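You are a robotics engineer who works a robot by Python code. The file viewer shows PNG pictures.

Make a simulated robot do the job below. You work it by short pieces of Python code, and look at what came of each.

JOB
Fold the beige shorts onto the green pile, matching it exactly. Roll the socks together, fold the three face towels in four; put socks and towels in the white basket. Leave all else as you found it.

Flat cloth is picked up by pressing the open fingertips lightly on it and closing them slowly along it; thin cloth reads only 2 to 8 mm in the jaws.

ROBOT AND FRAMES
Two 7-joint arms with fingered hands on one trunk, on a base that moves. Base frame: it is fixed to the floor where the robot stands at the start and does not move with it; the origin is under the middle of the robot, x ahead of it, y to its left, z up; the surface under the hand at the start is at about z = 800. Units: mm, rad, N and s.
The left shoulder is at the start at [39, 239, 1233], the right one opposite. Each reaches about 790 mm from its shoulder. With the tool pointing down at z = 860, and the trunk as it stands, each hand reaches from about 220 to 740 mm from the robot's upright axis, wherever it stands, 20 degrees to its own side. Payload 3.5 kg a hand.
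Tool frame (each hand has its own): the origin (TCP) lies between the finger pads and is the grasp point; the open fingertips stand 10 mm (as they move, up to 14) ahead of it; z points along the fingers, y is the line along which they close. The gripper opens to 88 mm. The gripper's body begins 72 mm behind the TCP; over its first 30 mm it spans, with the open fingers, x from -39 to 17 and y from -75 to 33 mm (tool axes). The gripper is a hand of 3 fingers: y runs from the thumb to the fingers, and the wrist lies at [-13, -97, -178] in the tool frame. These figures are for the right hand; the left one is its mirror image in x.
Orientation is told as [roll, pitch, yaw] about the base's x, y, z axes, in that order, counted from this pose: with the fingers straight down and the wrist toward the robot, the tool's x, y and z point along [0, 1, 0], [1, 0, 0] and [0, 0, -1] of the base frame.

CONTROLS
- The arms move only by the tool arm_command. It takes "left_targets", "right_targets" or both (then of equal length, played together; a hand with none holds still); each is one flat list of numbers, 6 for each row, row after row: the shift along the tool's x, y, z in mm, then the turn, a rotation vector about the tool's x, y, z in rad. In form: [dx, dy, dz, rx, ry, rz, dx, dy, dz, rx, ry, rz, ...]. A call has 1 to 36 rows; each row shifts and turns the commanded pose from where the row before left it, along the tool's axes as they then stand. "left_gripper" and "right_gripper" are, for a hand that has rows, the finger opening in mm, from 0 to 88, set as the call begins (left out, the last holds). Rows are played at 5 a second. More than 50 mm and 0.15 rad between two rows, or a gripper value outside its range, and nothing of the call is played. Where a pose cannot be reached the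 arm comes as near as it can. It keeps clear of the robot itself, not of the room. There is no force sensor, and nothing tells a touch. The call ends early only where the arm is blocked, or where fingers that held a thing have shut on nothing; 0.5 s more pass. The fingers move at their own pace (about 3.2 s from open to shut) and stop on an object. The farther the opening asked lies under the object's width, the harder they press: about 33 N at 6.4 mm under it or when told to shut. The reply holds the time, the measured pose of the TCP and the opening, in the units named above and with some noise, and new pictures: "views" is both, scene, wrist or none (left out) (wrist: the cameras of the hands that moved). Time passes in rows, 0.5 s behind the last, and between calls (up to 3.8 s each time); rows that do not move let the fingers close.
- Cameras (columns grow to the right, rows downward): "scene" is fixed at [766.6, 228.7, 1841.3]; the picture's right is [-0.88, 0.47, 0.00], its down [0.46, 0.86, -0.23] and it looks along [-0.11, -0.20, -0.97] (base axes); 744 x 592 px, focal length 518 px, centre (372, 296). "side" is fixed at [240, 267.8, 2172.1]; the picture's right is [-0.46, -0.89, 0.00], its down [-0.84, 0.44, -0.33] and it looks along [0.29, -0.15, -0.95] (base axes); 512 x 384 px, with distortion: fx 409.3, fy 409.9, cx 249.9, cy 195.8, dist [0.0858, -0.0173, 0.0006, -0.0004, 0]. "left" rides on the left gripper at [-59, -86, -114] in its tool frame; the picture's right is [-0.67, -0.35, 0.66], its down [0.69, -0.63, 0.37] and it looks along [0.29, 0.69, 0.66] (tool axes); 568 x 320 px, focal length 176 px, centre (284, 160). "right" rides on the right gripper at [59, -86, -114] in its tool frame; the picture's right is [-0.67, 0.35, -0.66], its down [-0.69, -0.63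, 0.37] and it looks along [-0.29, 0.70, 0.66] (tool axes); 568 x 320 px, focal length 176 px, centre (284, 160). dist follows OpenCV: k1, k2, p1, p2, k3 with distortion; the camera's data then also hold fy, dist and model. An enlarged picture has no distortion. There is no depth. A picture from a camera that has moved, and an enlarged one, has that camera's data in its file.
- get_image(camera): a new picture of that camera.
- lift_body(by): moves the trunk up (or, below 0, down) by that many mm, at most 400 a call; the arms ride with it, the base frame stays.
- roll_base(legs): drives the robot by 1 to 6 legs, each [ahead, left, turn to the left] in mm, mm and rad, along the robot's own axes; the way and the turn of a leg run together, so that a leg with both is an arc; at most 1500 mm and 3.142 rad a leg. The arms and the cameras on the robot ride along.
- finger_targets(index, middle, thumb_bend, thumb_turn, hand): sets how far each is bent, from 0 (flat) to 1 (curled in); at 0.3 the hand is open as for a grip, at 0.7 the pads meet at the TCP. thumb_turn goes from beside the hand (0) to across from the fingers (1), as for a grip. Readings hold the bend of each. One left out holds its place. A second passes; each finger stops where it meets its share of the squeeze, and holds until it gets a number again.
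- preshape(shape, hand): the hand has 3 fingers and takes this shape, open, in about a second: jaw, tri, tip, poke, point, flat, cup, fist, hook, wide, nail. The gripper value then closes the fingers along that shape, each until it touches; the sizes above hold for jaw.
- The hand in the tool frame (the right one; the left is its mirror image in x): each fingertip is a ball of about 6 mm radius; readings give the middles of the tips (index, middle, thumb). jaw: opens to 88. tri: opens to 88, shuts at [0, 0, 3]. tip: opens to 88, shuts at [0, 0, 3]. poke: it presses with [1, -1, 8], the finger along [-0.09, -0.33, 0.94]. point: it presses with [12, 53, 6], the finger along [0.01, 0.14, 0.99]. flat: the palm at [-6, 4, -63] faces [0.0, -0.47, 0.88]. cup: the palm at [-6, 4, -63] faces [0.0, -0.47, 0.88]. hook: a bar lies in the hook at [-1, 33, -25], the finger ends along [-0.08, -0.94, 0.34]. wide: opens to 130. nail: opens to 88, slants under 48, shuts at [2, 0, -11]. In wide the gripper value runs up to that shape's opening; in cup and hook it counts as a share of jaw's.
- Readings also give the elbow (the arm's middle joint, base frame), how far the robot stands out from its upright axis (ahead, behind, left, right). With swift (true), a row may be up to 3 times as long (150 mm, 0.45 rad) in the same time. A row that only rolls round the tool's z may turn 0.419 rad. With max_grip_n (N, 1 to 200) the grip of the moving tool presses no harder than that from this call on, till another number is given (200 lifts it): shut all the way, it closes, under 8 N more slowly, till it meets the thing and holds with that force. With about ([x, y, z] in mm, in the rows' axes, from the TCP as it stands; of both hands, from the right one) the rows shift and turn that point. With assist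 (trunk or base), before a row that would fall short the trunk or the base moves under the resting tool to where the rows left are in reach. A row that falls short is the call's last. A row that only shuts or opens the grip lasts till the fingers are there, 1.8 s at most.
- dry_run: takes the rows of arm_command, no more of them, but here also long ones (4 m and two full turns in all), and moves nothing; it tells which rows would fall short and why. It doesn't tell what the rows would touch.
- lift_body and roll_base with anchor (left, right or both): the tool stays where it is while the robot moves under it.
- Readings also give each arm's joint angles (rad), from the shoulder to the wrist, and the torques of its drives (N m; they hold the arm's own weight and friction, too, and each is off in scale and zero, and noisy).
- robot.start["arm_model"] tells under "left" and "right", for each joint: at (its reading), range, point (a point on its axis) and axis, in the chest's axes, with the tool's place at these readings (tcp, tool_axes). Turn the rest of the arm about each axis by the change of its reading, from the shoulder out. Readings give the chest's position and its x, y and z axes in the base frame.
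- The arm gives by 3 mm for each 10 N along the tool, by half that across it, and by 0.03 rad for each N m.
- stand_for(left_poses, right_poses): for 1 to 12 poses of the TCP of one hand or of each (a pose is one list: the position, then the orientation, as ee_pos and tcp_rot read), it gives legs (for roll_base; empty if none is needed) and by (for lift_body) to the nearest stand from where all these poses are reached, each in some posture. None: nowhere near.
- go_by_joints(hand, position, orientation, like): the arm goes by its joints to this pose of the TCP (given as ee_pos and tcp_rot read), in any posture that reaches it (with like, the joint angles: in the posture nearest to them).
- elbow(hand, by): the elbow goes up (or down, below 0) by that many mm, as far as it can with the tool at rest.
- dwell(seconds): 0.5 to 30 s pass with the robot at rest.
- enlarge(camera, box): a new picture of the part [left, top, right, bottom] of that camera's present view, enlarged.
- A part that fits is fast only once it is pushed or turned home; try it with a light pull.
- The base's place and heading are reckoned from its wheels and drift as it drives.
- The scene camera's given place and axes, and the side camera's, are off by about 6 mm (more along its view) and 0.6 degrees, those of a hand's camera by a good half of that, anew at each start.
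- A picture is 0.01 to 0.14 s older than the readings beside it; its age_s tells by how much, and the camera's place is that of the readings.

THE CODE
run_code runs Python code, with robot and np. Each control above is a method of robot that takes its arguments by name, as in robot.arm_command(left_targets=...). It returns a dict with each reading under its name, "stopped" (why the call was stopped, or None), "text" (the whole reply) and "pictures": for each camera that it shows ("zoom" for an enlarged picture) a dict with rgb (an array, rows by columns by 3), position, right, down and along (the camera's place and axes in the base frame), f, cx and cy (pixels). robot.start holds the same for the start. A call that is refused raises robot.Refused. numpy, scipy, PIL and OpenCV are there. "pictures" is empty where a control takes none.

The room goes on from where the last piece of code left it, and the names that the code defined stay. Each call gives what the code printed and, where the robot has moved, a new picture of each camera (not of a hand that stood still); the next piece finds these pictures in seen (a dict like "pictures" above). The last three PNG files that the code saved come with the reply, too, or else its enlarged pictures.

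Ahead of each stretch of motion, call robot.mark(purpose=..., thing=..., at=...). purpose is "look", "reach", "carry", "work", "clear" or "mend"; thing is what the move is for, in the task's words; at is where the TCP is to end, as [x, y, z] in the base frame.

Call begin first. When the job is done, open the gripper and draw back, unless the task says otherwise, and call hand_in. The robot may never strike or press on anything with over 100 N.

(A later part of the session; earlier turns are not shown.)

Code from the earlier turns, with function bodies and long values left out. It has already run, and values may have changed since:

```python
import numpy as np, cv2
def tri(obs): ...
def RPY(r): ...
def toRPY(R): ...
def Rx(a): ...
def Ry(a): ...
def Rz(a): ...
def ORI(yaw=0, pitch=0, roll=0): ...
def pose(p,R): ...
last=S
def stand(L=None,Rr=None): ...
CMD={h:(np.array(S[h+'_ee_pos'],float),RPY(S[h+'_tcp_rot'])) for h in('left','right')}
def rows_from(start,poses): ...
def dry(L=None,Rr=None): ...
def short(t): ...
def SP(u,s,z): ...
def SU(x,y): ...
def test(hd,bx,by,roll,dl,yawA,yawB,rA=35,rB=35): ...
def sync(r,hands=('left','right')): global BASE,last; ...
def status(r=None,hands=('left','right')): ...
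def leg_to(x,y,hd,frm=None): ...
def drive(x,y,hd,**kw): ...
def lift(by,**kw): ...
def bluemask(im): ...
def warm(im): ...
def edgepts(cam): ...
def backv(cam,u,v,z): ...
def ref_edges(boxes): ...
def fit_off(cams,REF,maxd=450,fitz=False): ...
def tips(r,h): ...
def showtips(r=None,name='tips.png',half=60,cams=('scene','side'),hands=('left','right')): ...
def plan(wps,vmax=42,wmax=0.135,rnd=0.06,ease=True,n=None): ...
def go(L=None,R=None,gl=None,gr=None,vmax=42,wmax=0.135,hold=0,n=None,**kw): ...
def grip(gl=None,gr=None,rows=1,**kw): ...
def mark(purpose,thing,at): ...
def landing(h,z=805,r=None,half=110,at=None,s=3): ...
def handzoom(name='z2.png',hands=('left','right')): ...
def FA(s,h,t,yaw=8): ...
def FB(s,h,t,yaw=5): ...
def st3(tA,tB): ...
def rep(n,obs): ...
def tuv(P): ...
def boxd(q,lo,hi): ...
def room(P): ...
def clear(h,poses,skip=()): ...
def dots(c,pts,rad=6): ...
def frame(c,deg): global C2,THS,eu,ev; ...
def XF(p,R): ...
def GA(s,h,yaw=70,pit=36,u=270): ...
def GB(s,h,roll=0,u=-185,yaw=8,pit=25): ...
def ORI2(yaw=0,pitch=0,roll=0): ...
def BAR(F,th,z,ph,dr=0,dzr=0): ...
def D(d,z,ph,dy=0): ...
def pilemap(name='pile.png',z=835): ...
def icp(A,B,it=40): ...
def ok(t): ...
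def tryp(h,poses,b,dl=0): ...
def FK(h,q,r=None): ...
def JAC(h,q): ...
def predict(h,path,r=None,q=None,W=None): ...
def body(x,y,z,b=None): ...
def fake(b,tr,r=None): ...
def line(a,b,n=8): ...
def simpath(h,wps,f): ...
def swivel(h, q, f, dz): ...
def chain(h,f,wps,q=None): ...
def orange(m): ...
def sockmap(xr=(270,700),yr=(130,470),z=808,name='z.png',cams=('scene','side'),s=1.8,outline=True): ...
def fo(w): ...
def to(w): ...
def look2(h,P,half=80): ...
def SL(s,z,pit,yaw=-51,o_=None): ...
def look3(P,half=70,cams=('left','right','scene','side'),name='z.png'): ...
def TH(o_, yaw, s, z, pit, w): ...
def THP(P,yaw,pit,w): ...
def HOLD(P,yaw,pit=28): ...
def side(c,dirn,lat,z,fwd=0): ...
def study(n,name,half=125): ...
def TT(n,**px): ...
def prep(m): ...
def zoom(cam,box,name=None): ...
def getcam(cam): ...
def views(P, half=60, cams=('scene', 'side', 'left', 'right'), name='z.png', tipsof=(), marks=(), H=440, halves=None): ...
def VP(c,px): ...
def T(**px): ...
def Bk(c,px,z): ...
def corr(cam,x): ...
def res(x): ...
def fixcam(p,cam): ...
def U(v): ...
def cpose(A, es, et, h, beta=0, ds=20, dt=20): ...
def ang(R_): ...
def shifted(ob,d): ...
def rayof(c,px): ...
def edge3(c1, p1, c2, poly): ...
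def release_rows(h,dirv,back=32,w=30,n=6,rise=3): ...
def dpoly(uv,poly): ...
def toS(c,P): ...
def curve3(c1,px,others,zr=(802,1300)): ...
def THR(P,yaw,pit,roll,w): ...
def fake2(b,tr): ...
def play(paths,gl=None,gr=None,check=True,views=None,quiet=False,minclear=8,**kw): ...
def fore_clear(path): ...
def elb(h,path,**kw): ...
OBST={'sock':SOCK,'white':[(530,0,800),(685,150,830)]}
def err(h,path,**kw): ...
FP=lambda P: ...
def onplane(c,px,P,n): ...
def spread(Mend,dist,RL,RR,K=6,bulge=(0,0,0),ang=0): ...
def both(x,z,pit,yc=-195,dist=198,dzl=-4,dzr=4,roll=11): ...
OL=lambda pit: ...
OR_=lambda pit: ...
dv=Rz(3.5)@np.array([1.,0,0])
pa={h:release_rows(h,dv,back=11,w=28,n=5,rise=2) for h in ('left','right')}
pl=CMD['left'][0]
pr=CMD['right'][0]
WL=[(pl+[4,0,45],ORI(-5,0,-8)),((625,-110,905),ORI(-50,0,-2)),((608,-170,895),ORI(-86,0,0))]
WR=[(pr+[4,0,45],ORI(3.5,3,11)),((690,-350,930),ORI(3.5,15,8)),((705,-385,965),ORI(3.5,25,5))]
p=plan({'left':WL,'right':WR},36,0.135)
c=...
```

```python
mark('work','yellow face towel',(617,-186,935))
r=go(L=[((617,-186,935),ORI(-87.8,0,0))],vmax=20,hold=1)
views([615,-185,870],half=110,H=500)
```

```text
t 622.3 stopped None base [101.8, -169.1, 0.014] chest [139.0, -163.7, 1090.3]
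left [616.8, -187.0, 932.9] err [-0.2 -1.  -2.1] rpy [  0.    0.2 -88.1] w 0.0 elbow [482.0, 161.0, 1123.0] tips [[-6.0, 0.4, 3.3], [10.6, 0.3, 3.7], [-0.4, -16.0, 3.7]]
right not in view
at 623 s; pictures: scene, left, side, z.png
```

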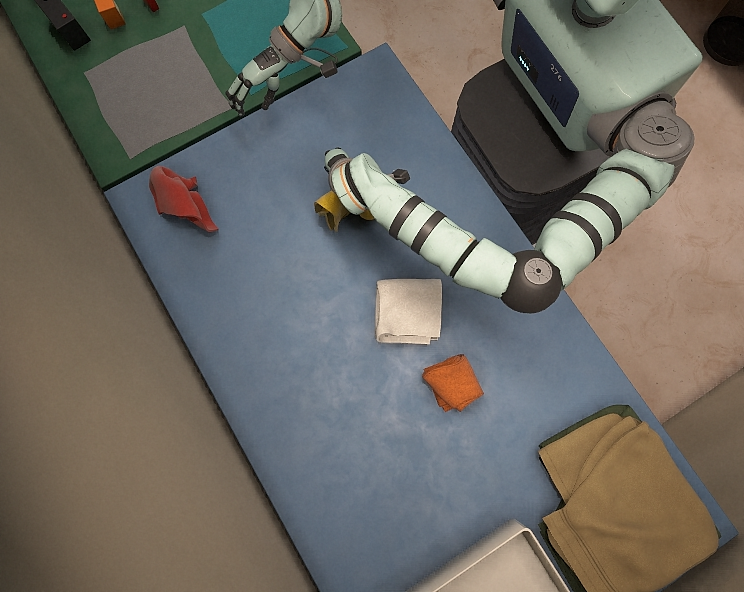

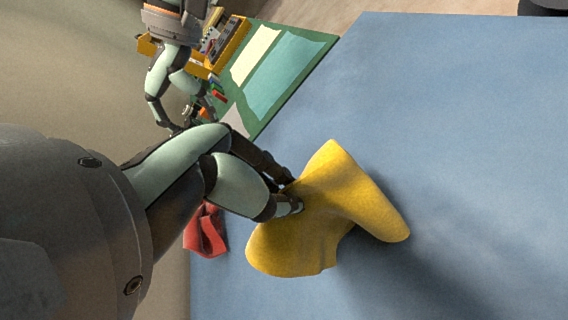

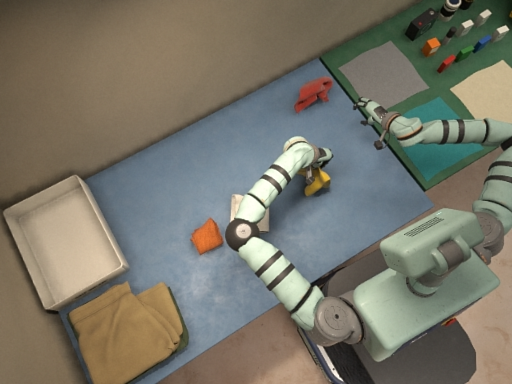

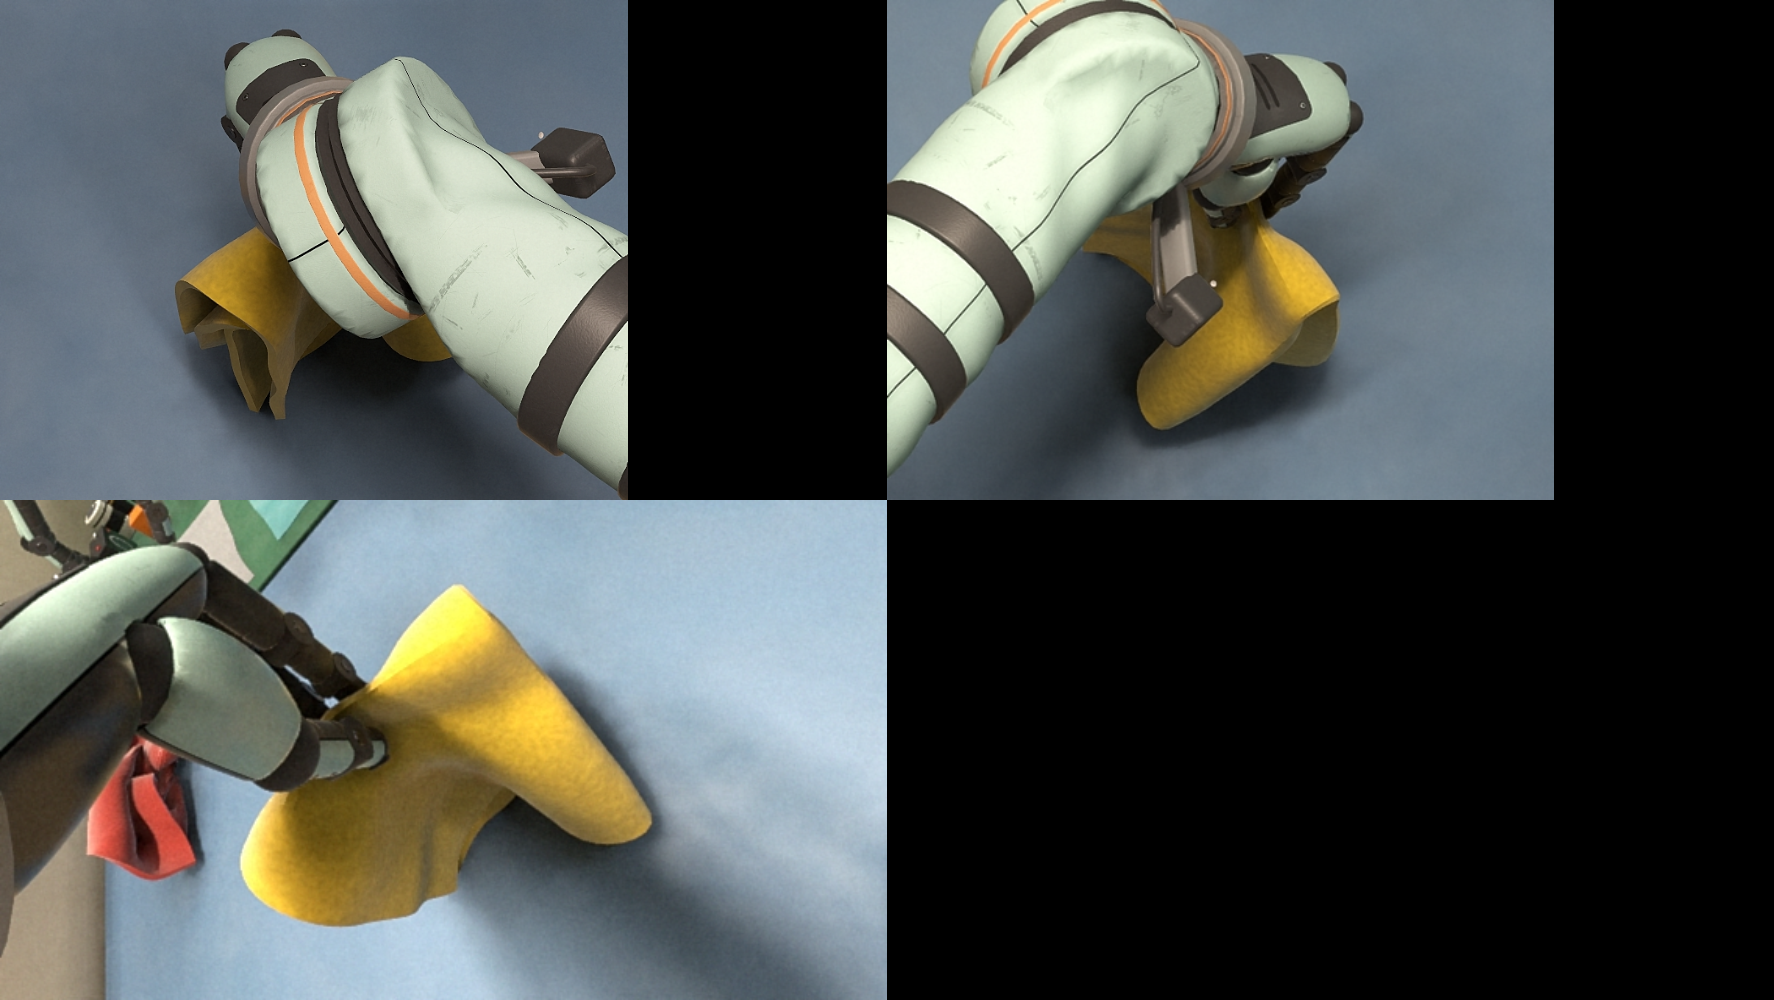

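```python
views([650,-180,865],half=55,H=500,cams=('scene','left'),name='a.png')
views([575,-165,860],half=65,H=500,cams=('side','left'),name='b.png')
print(T(side=(1155+0,428),left=(650,822)) if False else '')
```

```text
at 623 s; pictures: a.png, b.png
```

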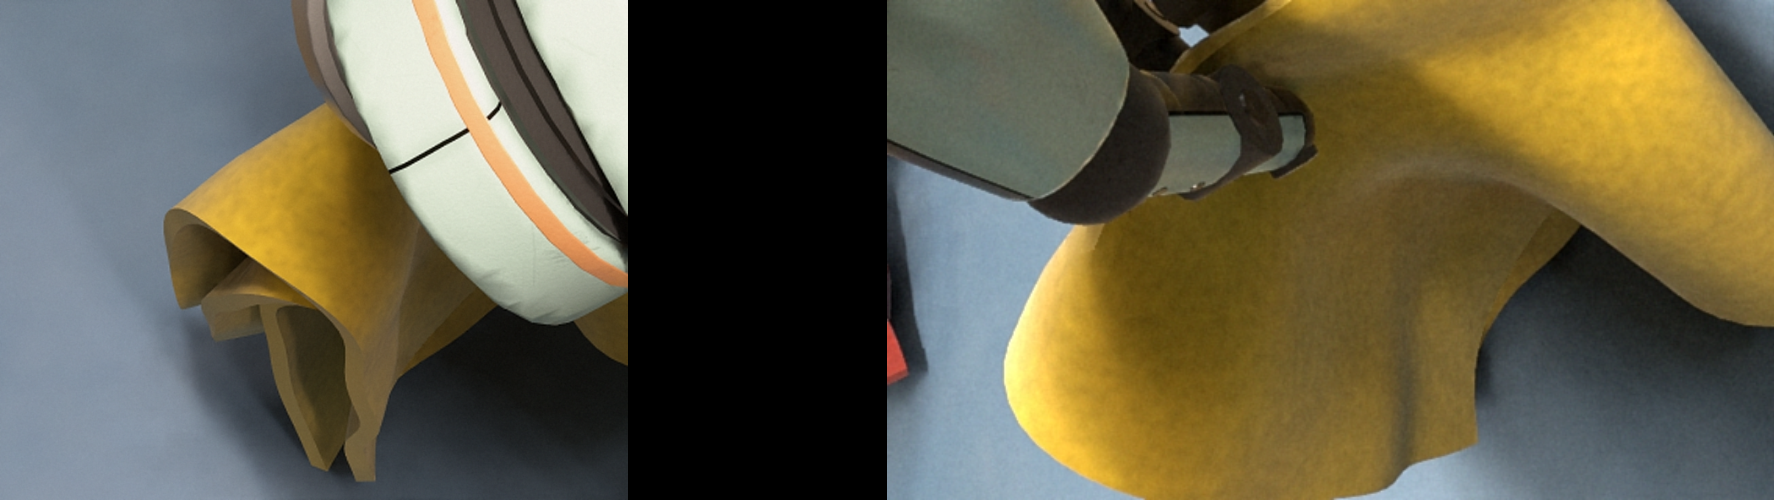

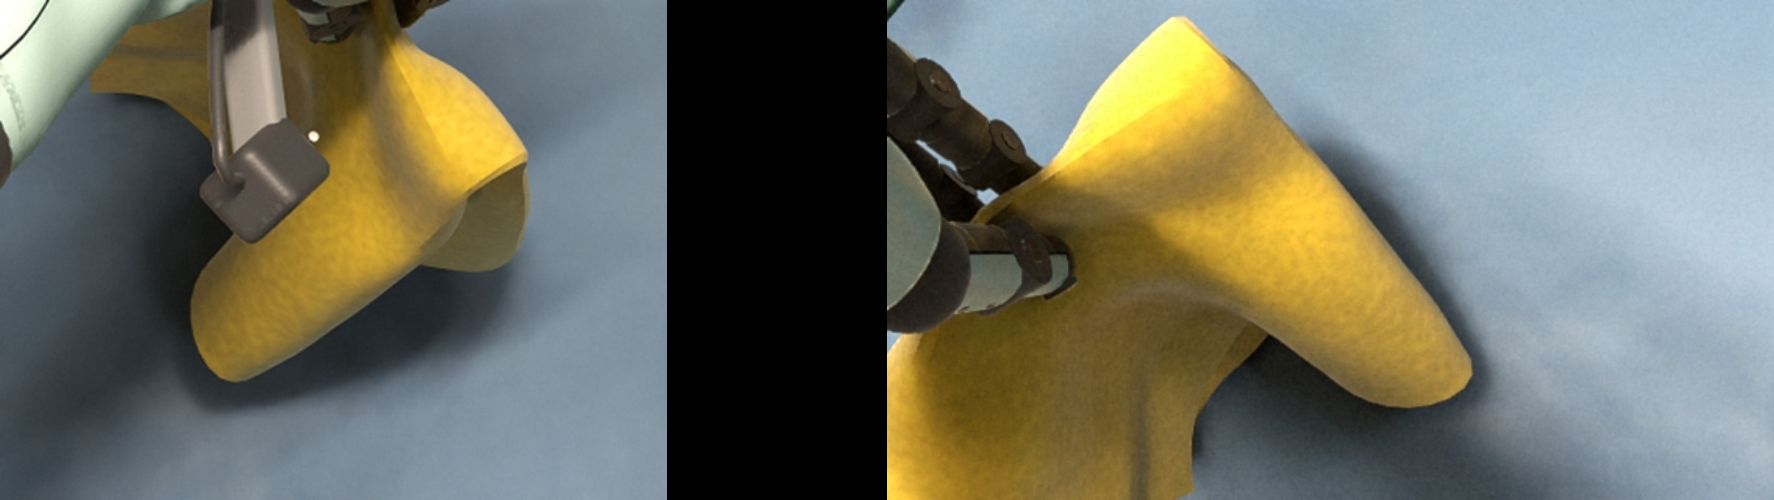

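```python
print('lobe tip',T(side=(235,380),left=(1470,370)))
print('kink',T(side=(525,153),left=(1180,17)))
print('far corner',T(side=(90,92),left=(1192,495)))
print('lobe',curve3('side',(192,290),{'left':[(1470,370),(1450,397),(1400,407),(1350,392),(1270,335)]}))
for yaw,S0 in [(-60,(745,0)),(-75,(730,-10)),(-88,(620,-100))]:
    d=Rz(yaw)@np.array([1.,0,0]); S0=np.array([*S0,0.])
    W=[(S0-25*d+[0,0,945],ORI(yaw,-5,0)),(S0+20*d+[0,0,912],ORI(yaw,-8,0)),(S0+80*d+[0,0,875],ORI(yaw,-12,0)),(S0+140*d+[0,0,832],ORI(yaw,-15,0))]
    p=plan({'left':W},30); print(yaw,err('left',p['left']),elb('left',p['left']),dry(L=p['left'])[:90])
```

```text
lobe tip (array([ 571.4, -136.5,  810.2]), [1.5, 1.5])
kink (array([ 559.5, -194.5,  935.7]), [0.7, 0.7])
far corner (array([ 656.1, -140.2,  828.7]), [1.6, 1.6])
lobe (array([ 599.5, -142. ,  804. ]), array([0.]))
-60 221.8 ('elbow end', [483.0, -12.0, 1059.0], 'q', [1.72, 0.0, -1.49, 0.03, 2.55, -1.47, -0.59], 'min clear', [('table', (126, 15, 'w')), ('white', (166, 16, 'fore2'))]) left hand would fall short: row 15, 16, 17 (row 15: the arm is stretched; short by 29.0 mm
-75 169.9 ('elbow end', [485.0, -9.0, 1062.0], 'q', [1.77, -0.19, -1.35, 0.03, 2.53, -1.61, -0.86], 'min clear', [('white', (168, 15, 'fore2')), ('table', (170, 15, 'w'))]) left hand would fall short: row 15, 16 (row 15: the arm is stretched; short by 11.0 mm and
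-88 0.3 ('elbow end', [497.0, 53.0, 1086.0], 'q', [1.74, 0.37, -1.49, 1.2, 2.11, -1.18, -0.11], 'min clear', [('table', (174, 12, 'w')), ('white', (194, 12, 'fore1'))]) every row is in reach
left fingertips at the last pose, as now bent (base frame): [[619.0,
at 623 s; pictures: scene, side
```

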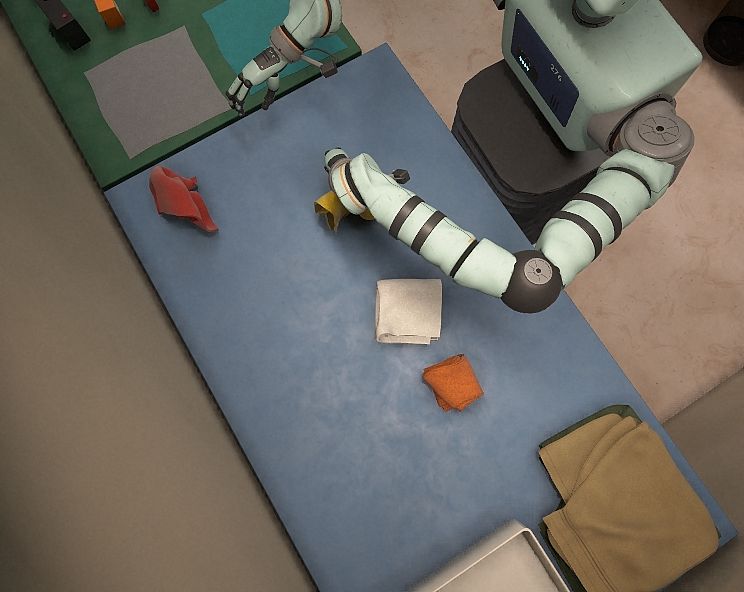

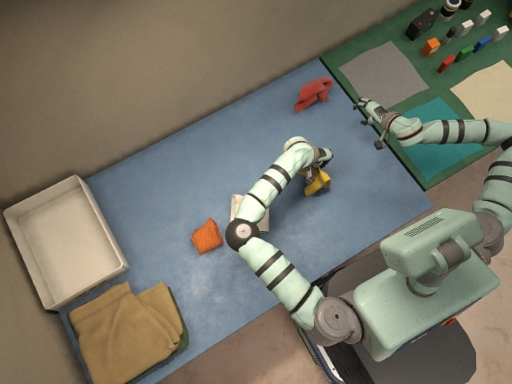

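```python
for yaw,S0 in [(-87,(440,225)),(-70,(420,215)),(-87,(440,150))]:
    d=Rz(yaw)@np.array([1.,0,0]); S0=np.array([*S0,0.])
    W=[((590,-120,975),ORI(-87,-4,0)),(S0-15*d+[0,0,965],ORI(yaw,-12,0)),(S0+25*d+[0,0,912],ORI(yaw,-15,0)),(S0+85*d+[0,0,875],ORI(yaw,-18,0)),(S0+140*d+[0,0,832],ORI(yaw,-20,0))]
    p=plan({'left':W},36); print(yaw,len(p['left']),err('left',p['left']),elb('left',p['left']),dry(L=p['left'])[:120])
    o=predict('left',p['left']); print(np.array([q for q,_ in o])[::3].round(2))
```

```text
-87 21 0.4 ('elbow end', [319.0, 347.0, 1132.0], 'q', [1.37, 1.56, -1.42, 2.37, 1.88, -1.12, -0.14], 'min clear', [('white', (160, 20, 'w')), ('sock', (162, 20, 'w'))]) every row is in reach
left fingertips at the last pose, as now bent (base frame): [[443.0, 85.0, 828.0], [460.0, 87.0, 8
[[ 1.74  0.77 -1.32  1.58  2.23 -1.11 -0.17]
 [ 1.78  1.05 -1.31  1.82  2.32 -1.21 -0.11]
 [ 1.69  1.38 -1.28  2.04  2.42 -1.26 -0.22]
 [ 1.6   1.71 -1.26  2.15  2.56 -1.34 -0.46]
 [ 1.52  2.01 -1.32  2.13  2.7  -1.45 -0.76]
 [ 1.42  2.01 -1.37  2.23  2.5  -1.27 -0.79]
 [ 1.38  1.69 -1.39  2.37  2.03 -1.12 -0.31]]
-70 21 0.4 ('elbow end', [326.0, 343.0, 1135.0], 'q', [1.43, 1.54, -1.48, 2.33, 1.79, -1.07, 0.16], 'min clear', [('white', (156, 20, 'w')), ('sock', (158, 20, 'w'))]) every row is in reach
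left fingertips at the last pose, as now bent (base frame): [[464.0, 82.0, 828.0], [479.0, 89.0, 8
[[ 1.74  0.77 -1.32  1.58  2.23 -1.11 -0.17]
 [ 1.78  1.05 -1.32  1.84  2.31 -1.2  -0.08]
 [ 1.72  1.41 -1.31  2.1   2.34 -1.2  -0.1 ]
 [ 1.63  1.78 -1.3   2.25  2.45 -1.23 -0.26]
 [ 1.57  2.13 -1.37  2.27  2.59 -1.29 -0.54]
 [ 1.49  2.09 -1.45  2.33  2.36 -1.13 -0.51]
 [ 1.44  1.68 -1.45  2.36  1.91 -1.06  0.01]]
-87 19 0.4 ('elbow end', [385.0, 307.0, 1112.0], 'q', [1.48, 1.3, -1.45, 2.38, 1.77, -1.19, 0.2], 'min clear', [('white', (160, 18, 'w')), ('table', (177, 18, 'w'))]) every row is in reach
left fingertips at the last pose, as now bent (base frame): [[442.0, 10.0, 827.0], [459.0, 13.0, 8
[[ 1.74  0.77 -1.32  1.58  2.23 -1.11 -0.17]
 [ 1.78  1.05 -1.32  1.83  2.32 -1.21 -0.1 ]
 [ 1.71  1.39 -1.29  2.09  2.39 -1.25 -0.19]
 [ 1.62  1.74 -1.28  2.23  2.52 -1.31 -0.4 ]
 [ 1.53  1.95 -1.33  2.32  2.51 -1.29 -0.58]
 [ 1.49  1.59 -1.38  2.41  2.03 -1.16 -0.12]
 [ 1.48  1.3  -1.45  2.38  1.77 -1.19  0.2 ]]
at 623 s; pictures: scene, side
```

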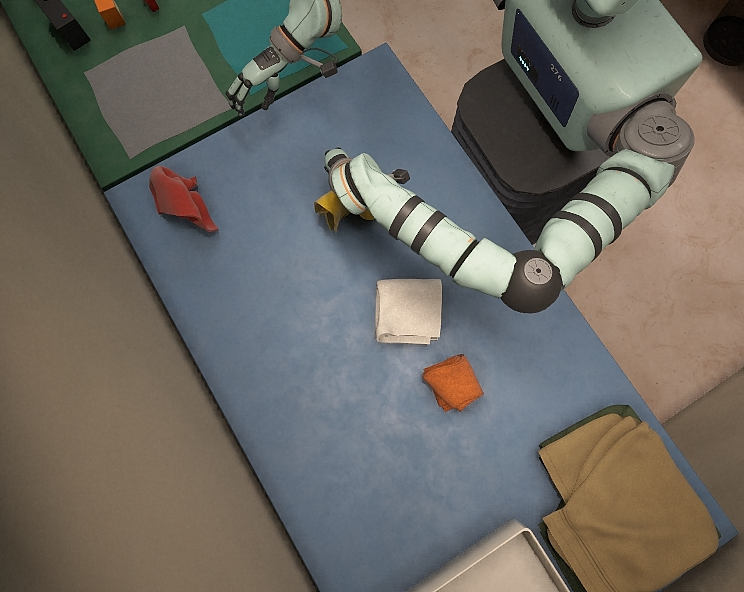

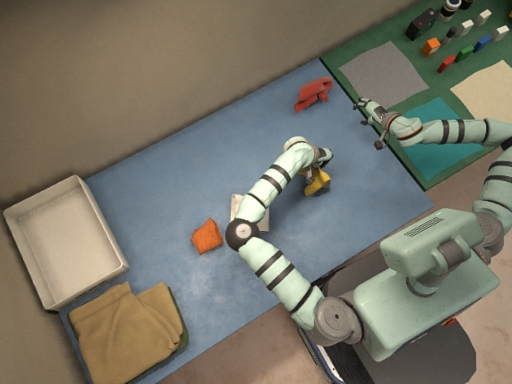

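```python
yaw=-87; d=Rz(yaw)@np.array([1.,0,0]); S0=np.array([428,165,0.])
W=[((585,-125,975),ORI(-87,-4,0)),(S0-15*d+[0,0,962],ORI(yaw,-12,0)),(S0+25*d+[0,0,914],ORI(yaw,-15,0)),(S0+85*d+[0,0,878],ORI(yaw,-18,0)),(S0+140*d+[0,0,840],ORI(yaw,-20,0))]
p=plan({'left':W},[30,38,20,22,20]); print(len(p['left']),err('left',p['left']),elb('left',p['left']))
mark('work','yellow face towel',W[-1][0])
r=play(p)
views([435,80,820],half=120,H=500)
```

```text
24 0.4 ('elbow end', [367.0, 320.0, 1120.0], 'q', [1.46, 1.38, -1.43, 2.43, 1.79, -1.18, 0.17], 'min clear', [('white', (171, 23, 'w')), ('table', (185, 23, 'w'))])
t 628.4 stopped None base [101.8, -169.1, 0.014] chest [138.2, -163.0, 1090.5]
left [435.9, 26.1, 838.2] err [ 0.6  0.9 -1.8] rpy [  0.1  20.1 -87.3] w 0.0 elbow [365.0, 320.0, 1124.0] tips [[-5.5, -0.2, 3.1], [10.8, -0.8, 3.1], [-0.4, -16.0, 3.7]]
right not in view
at 629 s; pictures: scene, left, side, z.png
```

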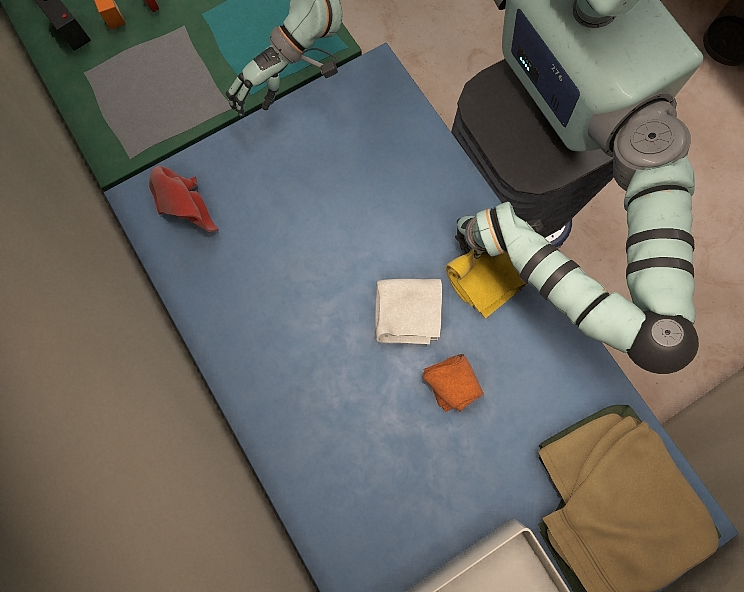

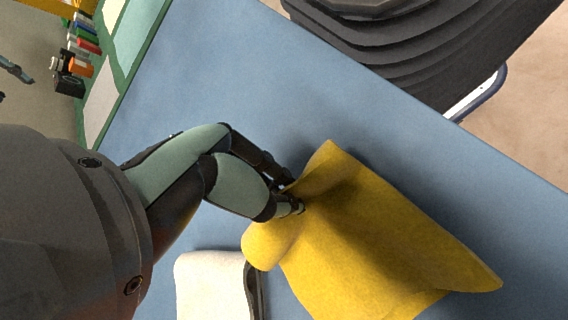

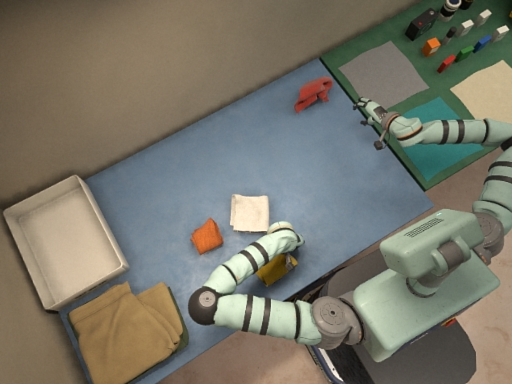

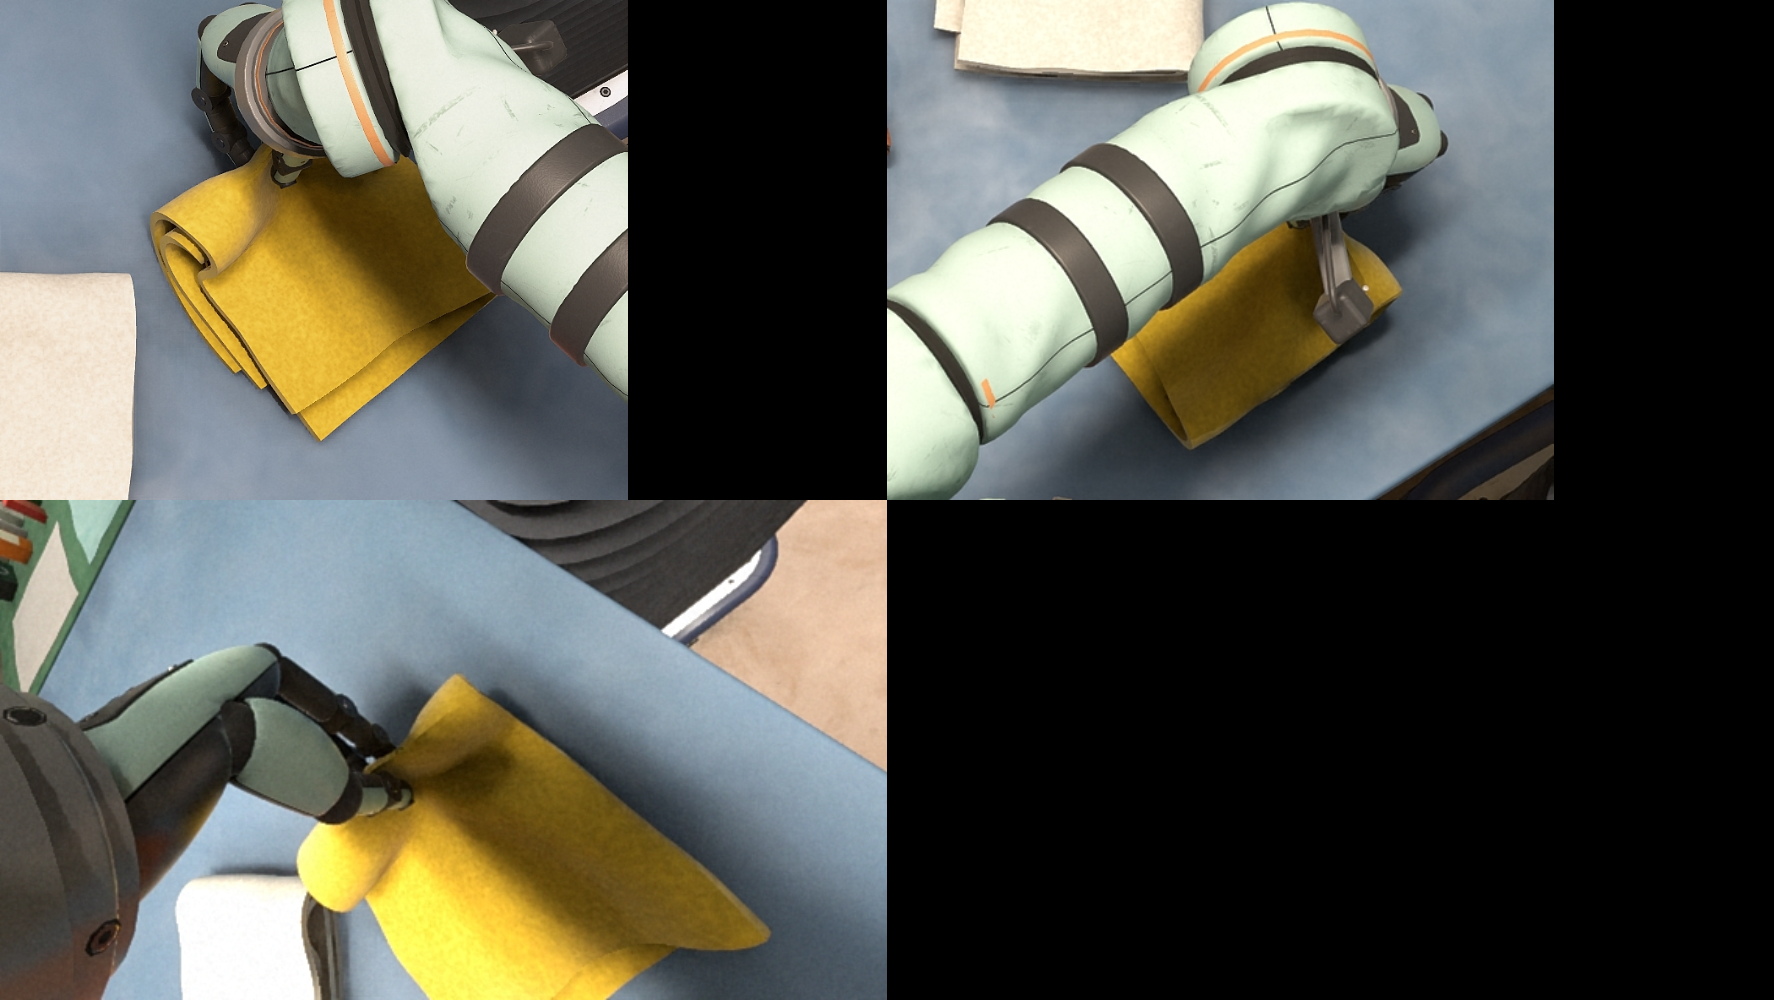

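```python
print('L1',Bk('scene',(235,373),803),'L2',Bk('scene',(262,388),807),'L3',Bk('scene',(321,439),806),'L4',Bk('scene',(295,413),813))
print('fold far',Bk('scene',(152,218),830),'curl',Bk('scene',(212,270),835))
print('near top corner',T(side=(1190,447),left=(768,937)),'kink',T(side=(1400,290),left=(457,675)))
views([440,110,815],half=70,H=500)
```

```text
L1 [495.4 110.7 803. ] L2 [488.8 123.6 807. ] L3 [476.4 158.3 806. ] L4 [482.8 142.1 813. ]
fold far [499.   29.4 830. ] curl [488.1  66.  835. ]
near top corner (array([363.9, 138.8, 824. ]), [1.9, 1.9]) kink (array([380.2,  17.1, 841.5]), [1.3, 1.3])
right not in view
at 629 s; pictures: z.png
```

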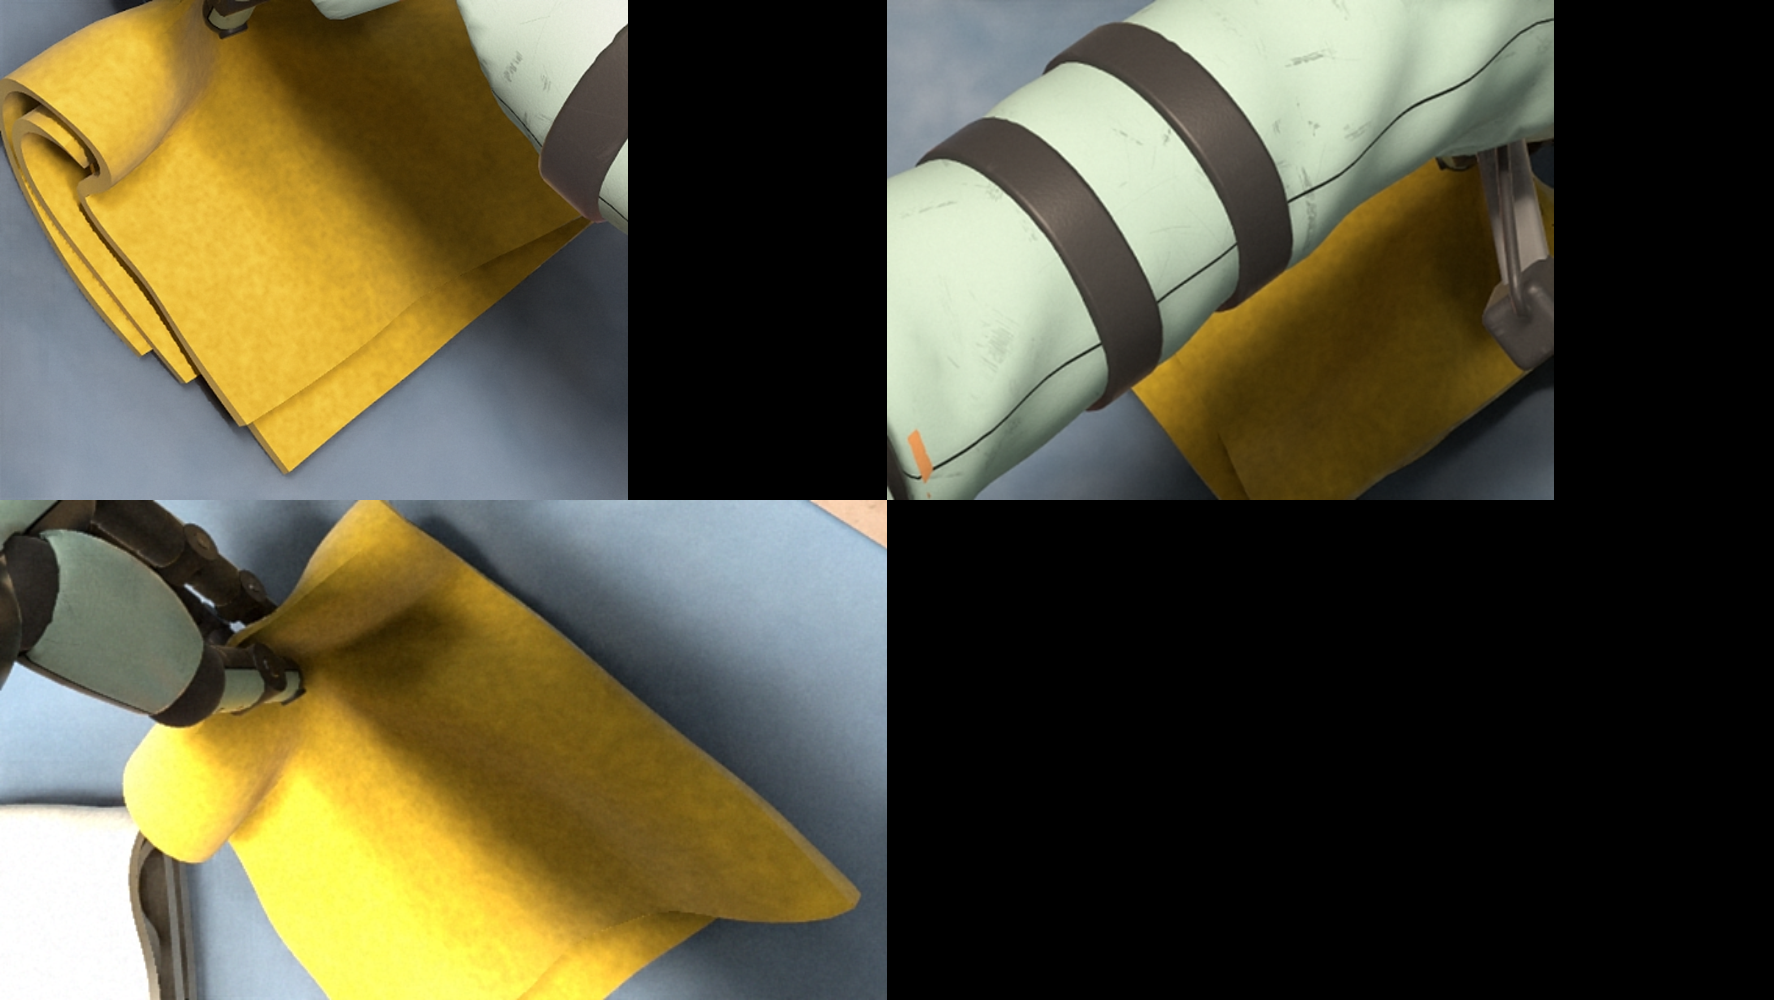

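```python
W=[(S0+165*d+[0,0,829],ORI(yaw,-20,0))]
mark('work','yellow face towel',W[-1][0])
r=go(L=W,vmax=14,quiet=True)
print(tips(last,'left').round(1))
pa=release_rows('left',d,back=24,w=32,n=6,rise=1)
mark('clear','yellow face towel',pa[-1][0])
r=play({'left':pa},gl=32,quiet=True)
P0=CMD['left'][0]
r=go(L=[(P0+[3,-6,45],ORI(-85,-15,0)),((520,-40,960),ORI(-65,0,-15))],gl=36,vmax=34)
views([435,70,815],half=110,H=500)
```

```text
[[431.3   1.9 824.1]
 [448.3   3.6 824.3]
 [436.5  17.6 828.9]]
t 633.2 stopped None base [101.8, -169.1, 0.014] chest [138.4, -163.0, 1090.5]
left [520.8, -40.0, 958.3] err [ 0.8  0.  -1.7] rpy [-15.    0.3 -65.2] w 35.4 elbow [372.0, 312.0, 1145.0] tips [[-5.0, 23.1, 3.5], [8.9, 24.2, 3.1], [0.0, -23.4, 1.8]]
left not in view
right not in view
at 633 s; pictures: scene, left, side, z.png
```

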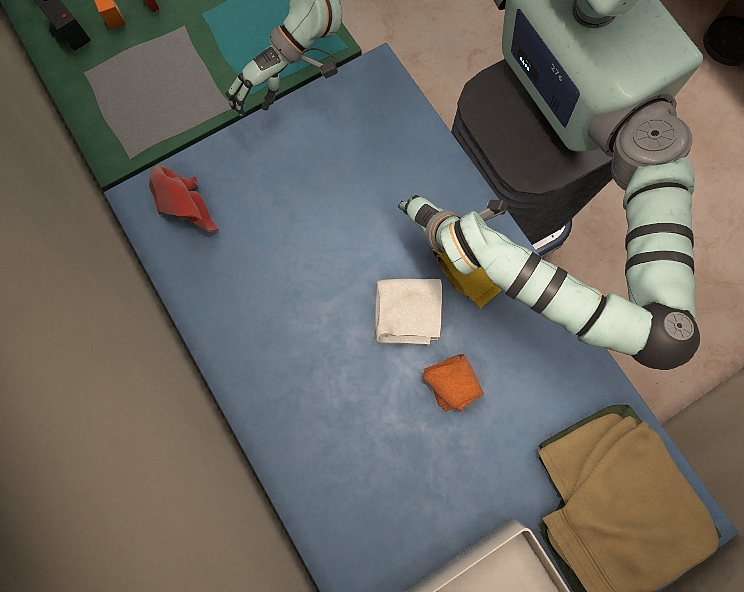

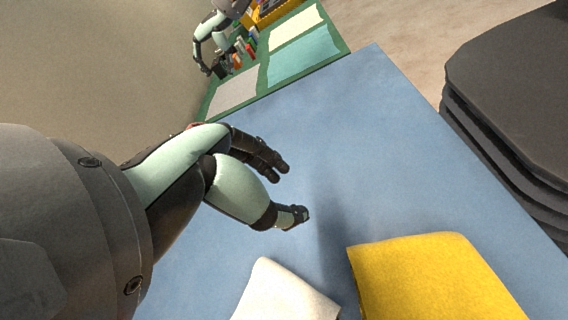

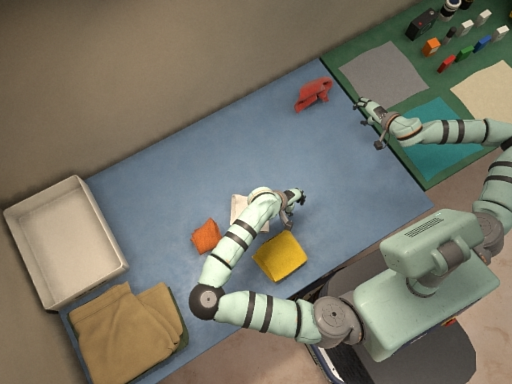

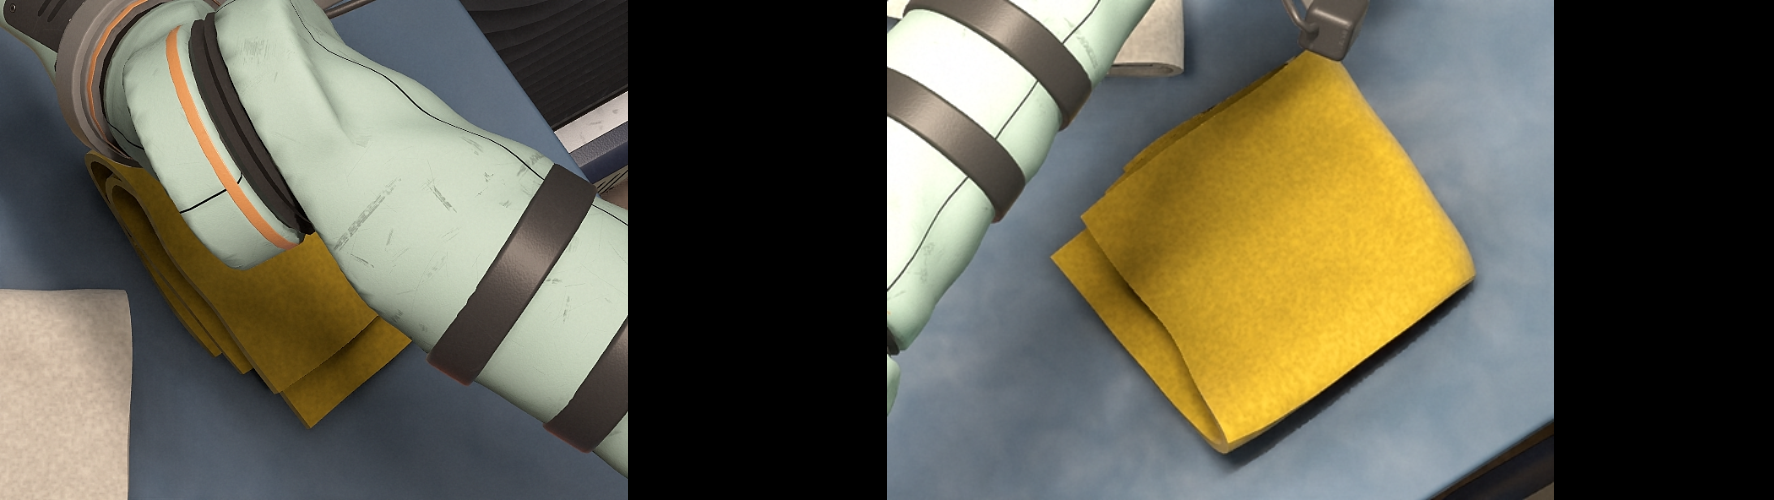

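```python
YC={'L3':Bk('side',(1051,259),808),'L4':Bk('side',(1081,217),814),'N':Bk('side',(1226,448),818),'K':Bk('side',(1474,275),828),'Ffold':Bk('side',(1315,50),828),'L1':Bk('scene',(213,358),803),'L2':Bk('scene',(240,375),807),'Ff2':Bk('scene',(88,155),826)}
print(YC)
OBST['yellow']=((360,-40,800),(500,135,835))
views([900,-345,825],half=105,H=500)
```

```text
{'L3': array([471. , 137.6, 808. ]), 'L4': array([480.4, 117.8, 814. ]), 'N': array([362.2, 109.7, 818. ]), 'K': array([376.6, -20.3, 828. ]), 'Ffold': array([496.3,  -8.1, 828. ]), 'L1': array([496.7,  88.8, 803. ]), 'L2': array([491.3, 101.5, 807. ]), 'Ff2': array([504.8, -13.4, 826. ])}
at 633 s; pictures: z.png
```

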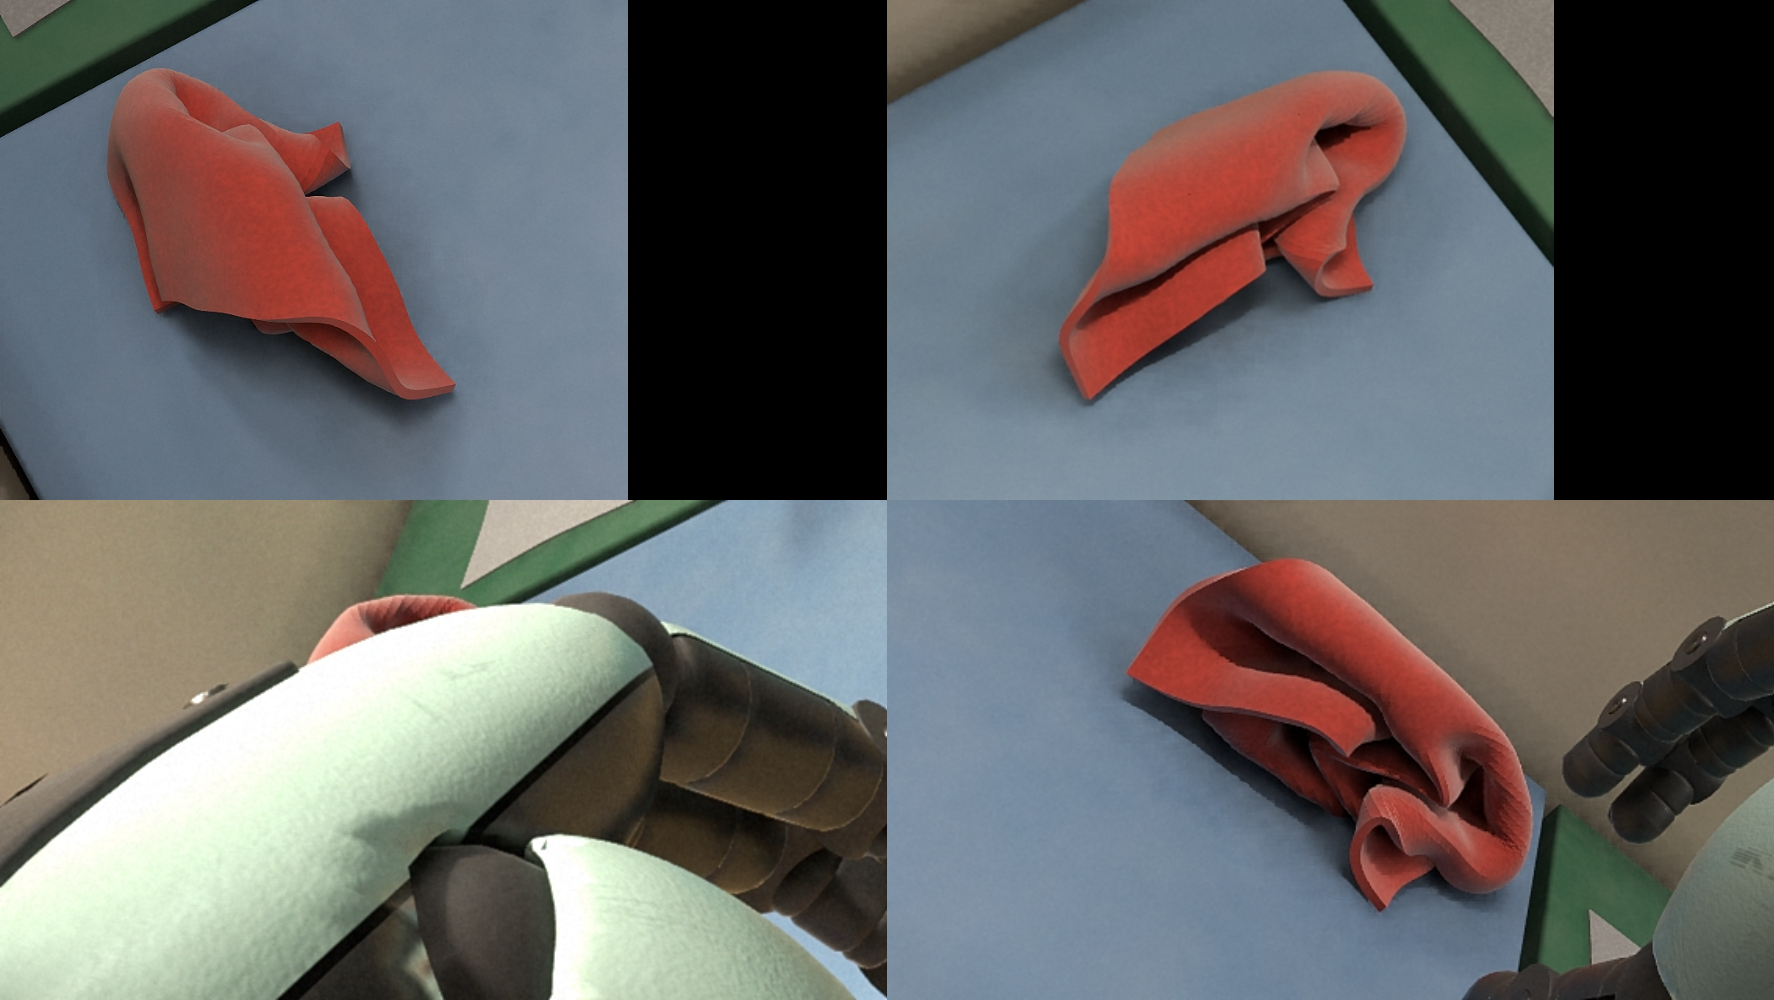

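```python
print('c1',T(scene=(454,386),side=(1090,398),right=(1128,674)))
e1r=[(1128,674),(1170,692),(1210,708),(1270,717),(1310,728),(1350,753)]
for p in [(1120,367),(1160,340),(1210,305),(1265,268)]: print(' e1',edge3('side',p,'right',e1r))
e2r=[(1128,674),(1150,635),(1175,605),(1210,580),(1260,566)]
for p in [(430,392),(405,394),(385,370),(365,340),(335,322),(290,320)]: print(' e2',edge3('scene',p,'right',e2r),edge3('scene',p,'side',[(1090,398),(1072,365),(1062,340),(1072,312),(1100,275),(1110,240),(1112,190)]))
print('c2',T(scene=(340,124),side=(1372,287),right=(1381,908)))
e3r=[(1381,908),(1360,880),(1352,855),(1362,828),(1385,820),(1400,845),(1420,862)]
for p in [(1345,292),(1322,292),(1317,270),(1335,252)]: print(' e3',edge3('side',p,'right',e3r))
e4r=[(1381,908),(1405,885),(1435,868)]
for p in [(1365,265),(1355,240)]: print(' e4',edge3('side',p,'right',e4r))
print('c3',Bk('scene',(158,310),806), 'tip',T(side=(1265,268),right=(1350,753)),T(side=(1336,188),right=(1450,803)))
views([880,-280,825],half=50,H=500,name='a.png',cams=('scene','side','right'))
```

```text
c1 (array([ 874.2, -268.4,  810.8]), [1.8, 1.2, 0.6])
 e1 (array([ 879.4, -284.8,  813. ]), 0.0)
 e1 (array([ 878.8, -302.5,  821.7]), 0.0)
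 e1 (array([ 876.4, -322.7,  837.1]), 0.0)
 e1 (array([ 877.7, -348.4,  844. ]), 0.1)
 e2 (array([ 883.1, -263.6,  829.3]), 0.0) (array([ 881.5, -256.7,  843.6]), 0.0)
 e2 (array([ 891.4, -262.8,  839.4]), 0.1) (array([ 891.1, -261.8,  841.1]), 0.1)
 e2 (array([ 892.3, -267.8,  856.5]), 0.1) (array([ 892. , -266.9,  858. ]), 0.0)
 e2 (array([ 892.4, -276.2,  870.4]), 0.1) (array([ 892.1, -274.8,  872.7]), 0.1)
 e2 (array([ 897. , -281.4,  874. ]), 5.3) (array([ 897.9, -281.2,  884.5]), 0.1)
 e2 (array([ 909.5, -284.7,  872.1]), 11.9) (array([ 913.3, -290.7,  884.3]), 0.1)
c2 (array([ 868.4, -403. ,  804.6]), [3.2, 1.0, 2.2])
 e3 (array([ 870.7, -390.8,  804.6]), 0.0)
 e3 (array([ 872.7, -379.6,  810.1]), 0.0)
 e3 (array([ 875.1, -375.3,  826.6]), 0.0)
 e3 (array([ 879.3, -386.6,  826.2]), 0.0)
 e4 (array([ 876.1, -402.9,  808.8]), 0.1)
 e4 (array([ 889.4, -406.5,  807.1]), 0.0)
c3 [ 972.5 -363.3  806. ] tip (array([ 878.3, -349.4,  843.4]), [0.5, 0.5]) (array([ 897.4, -394.9,  843.7]), [0.5, 0.5])
at 633 s; pictures: a.png
```

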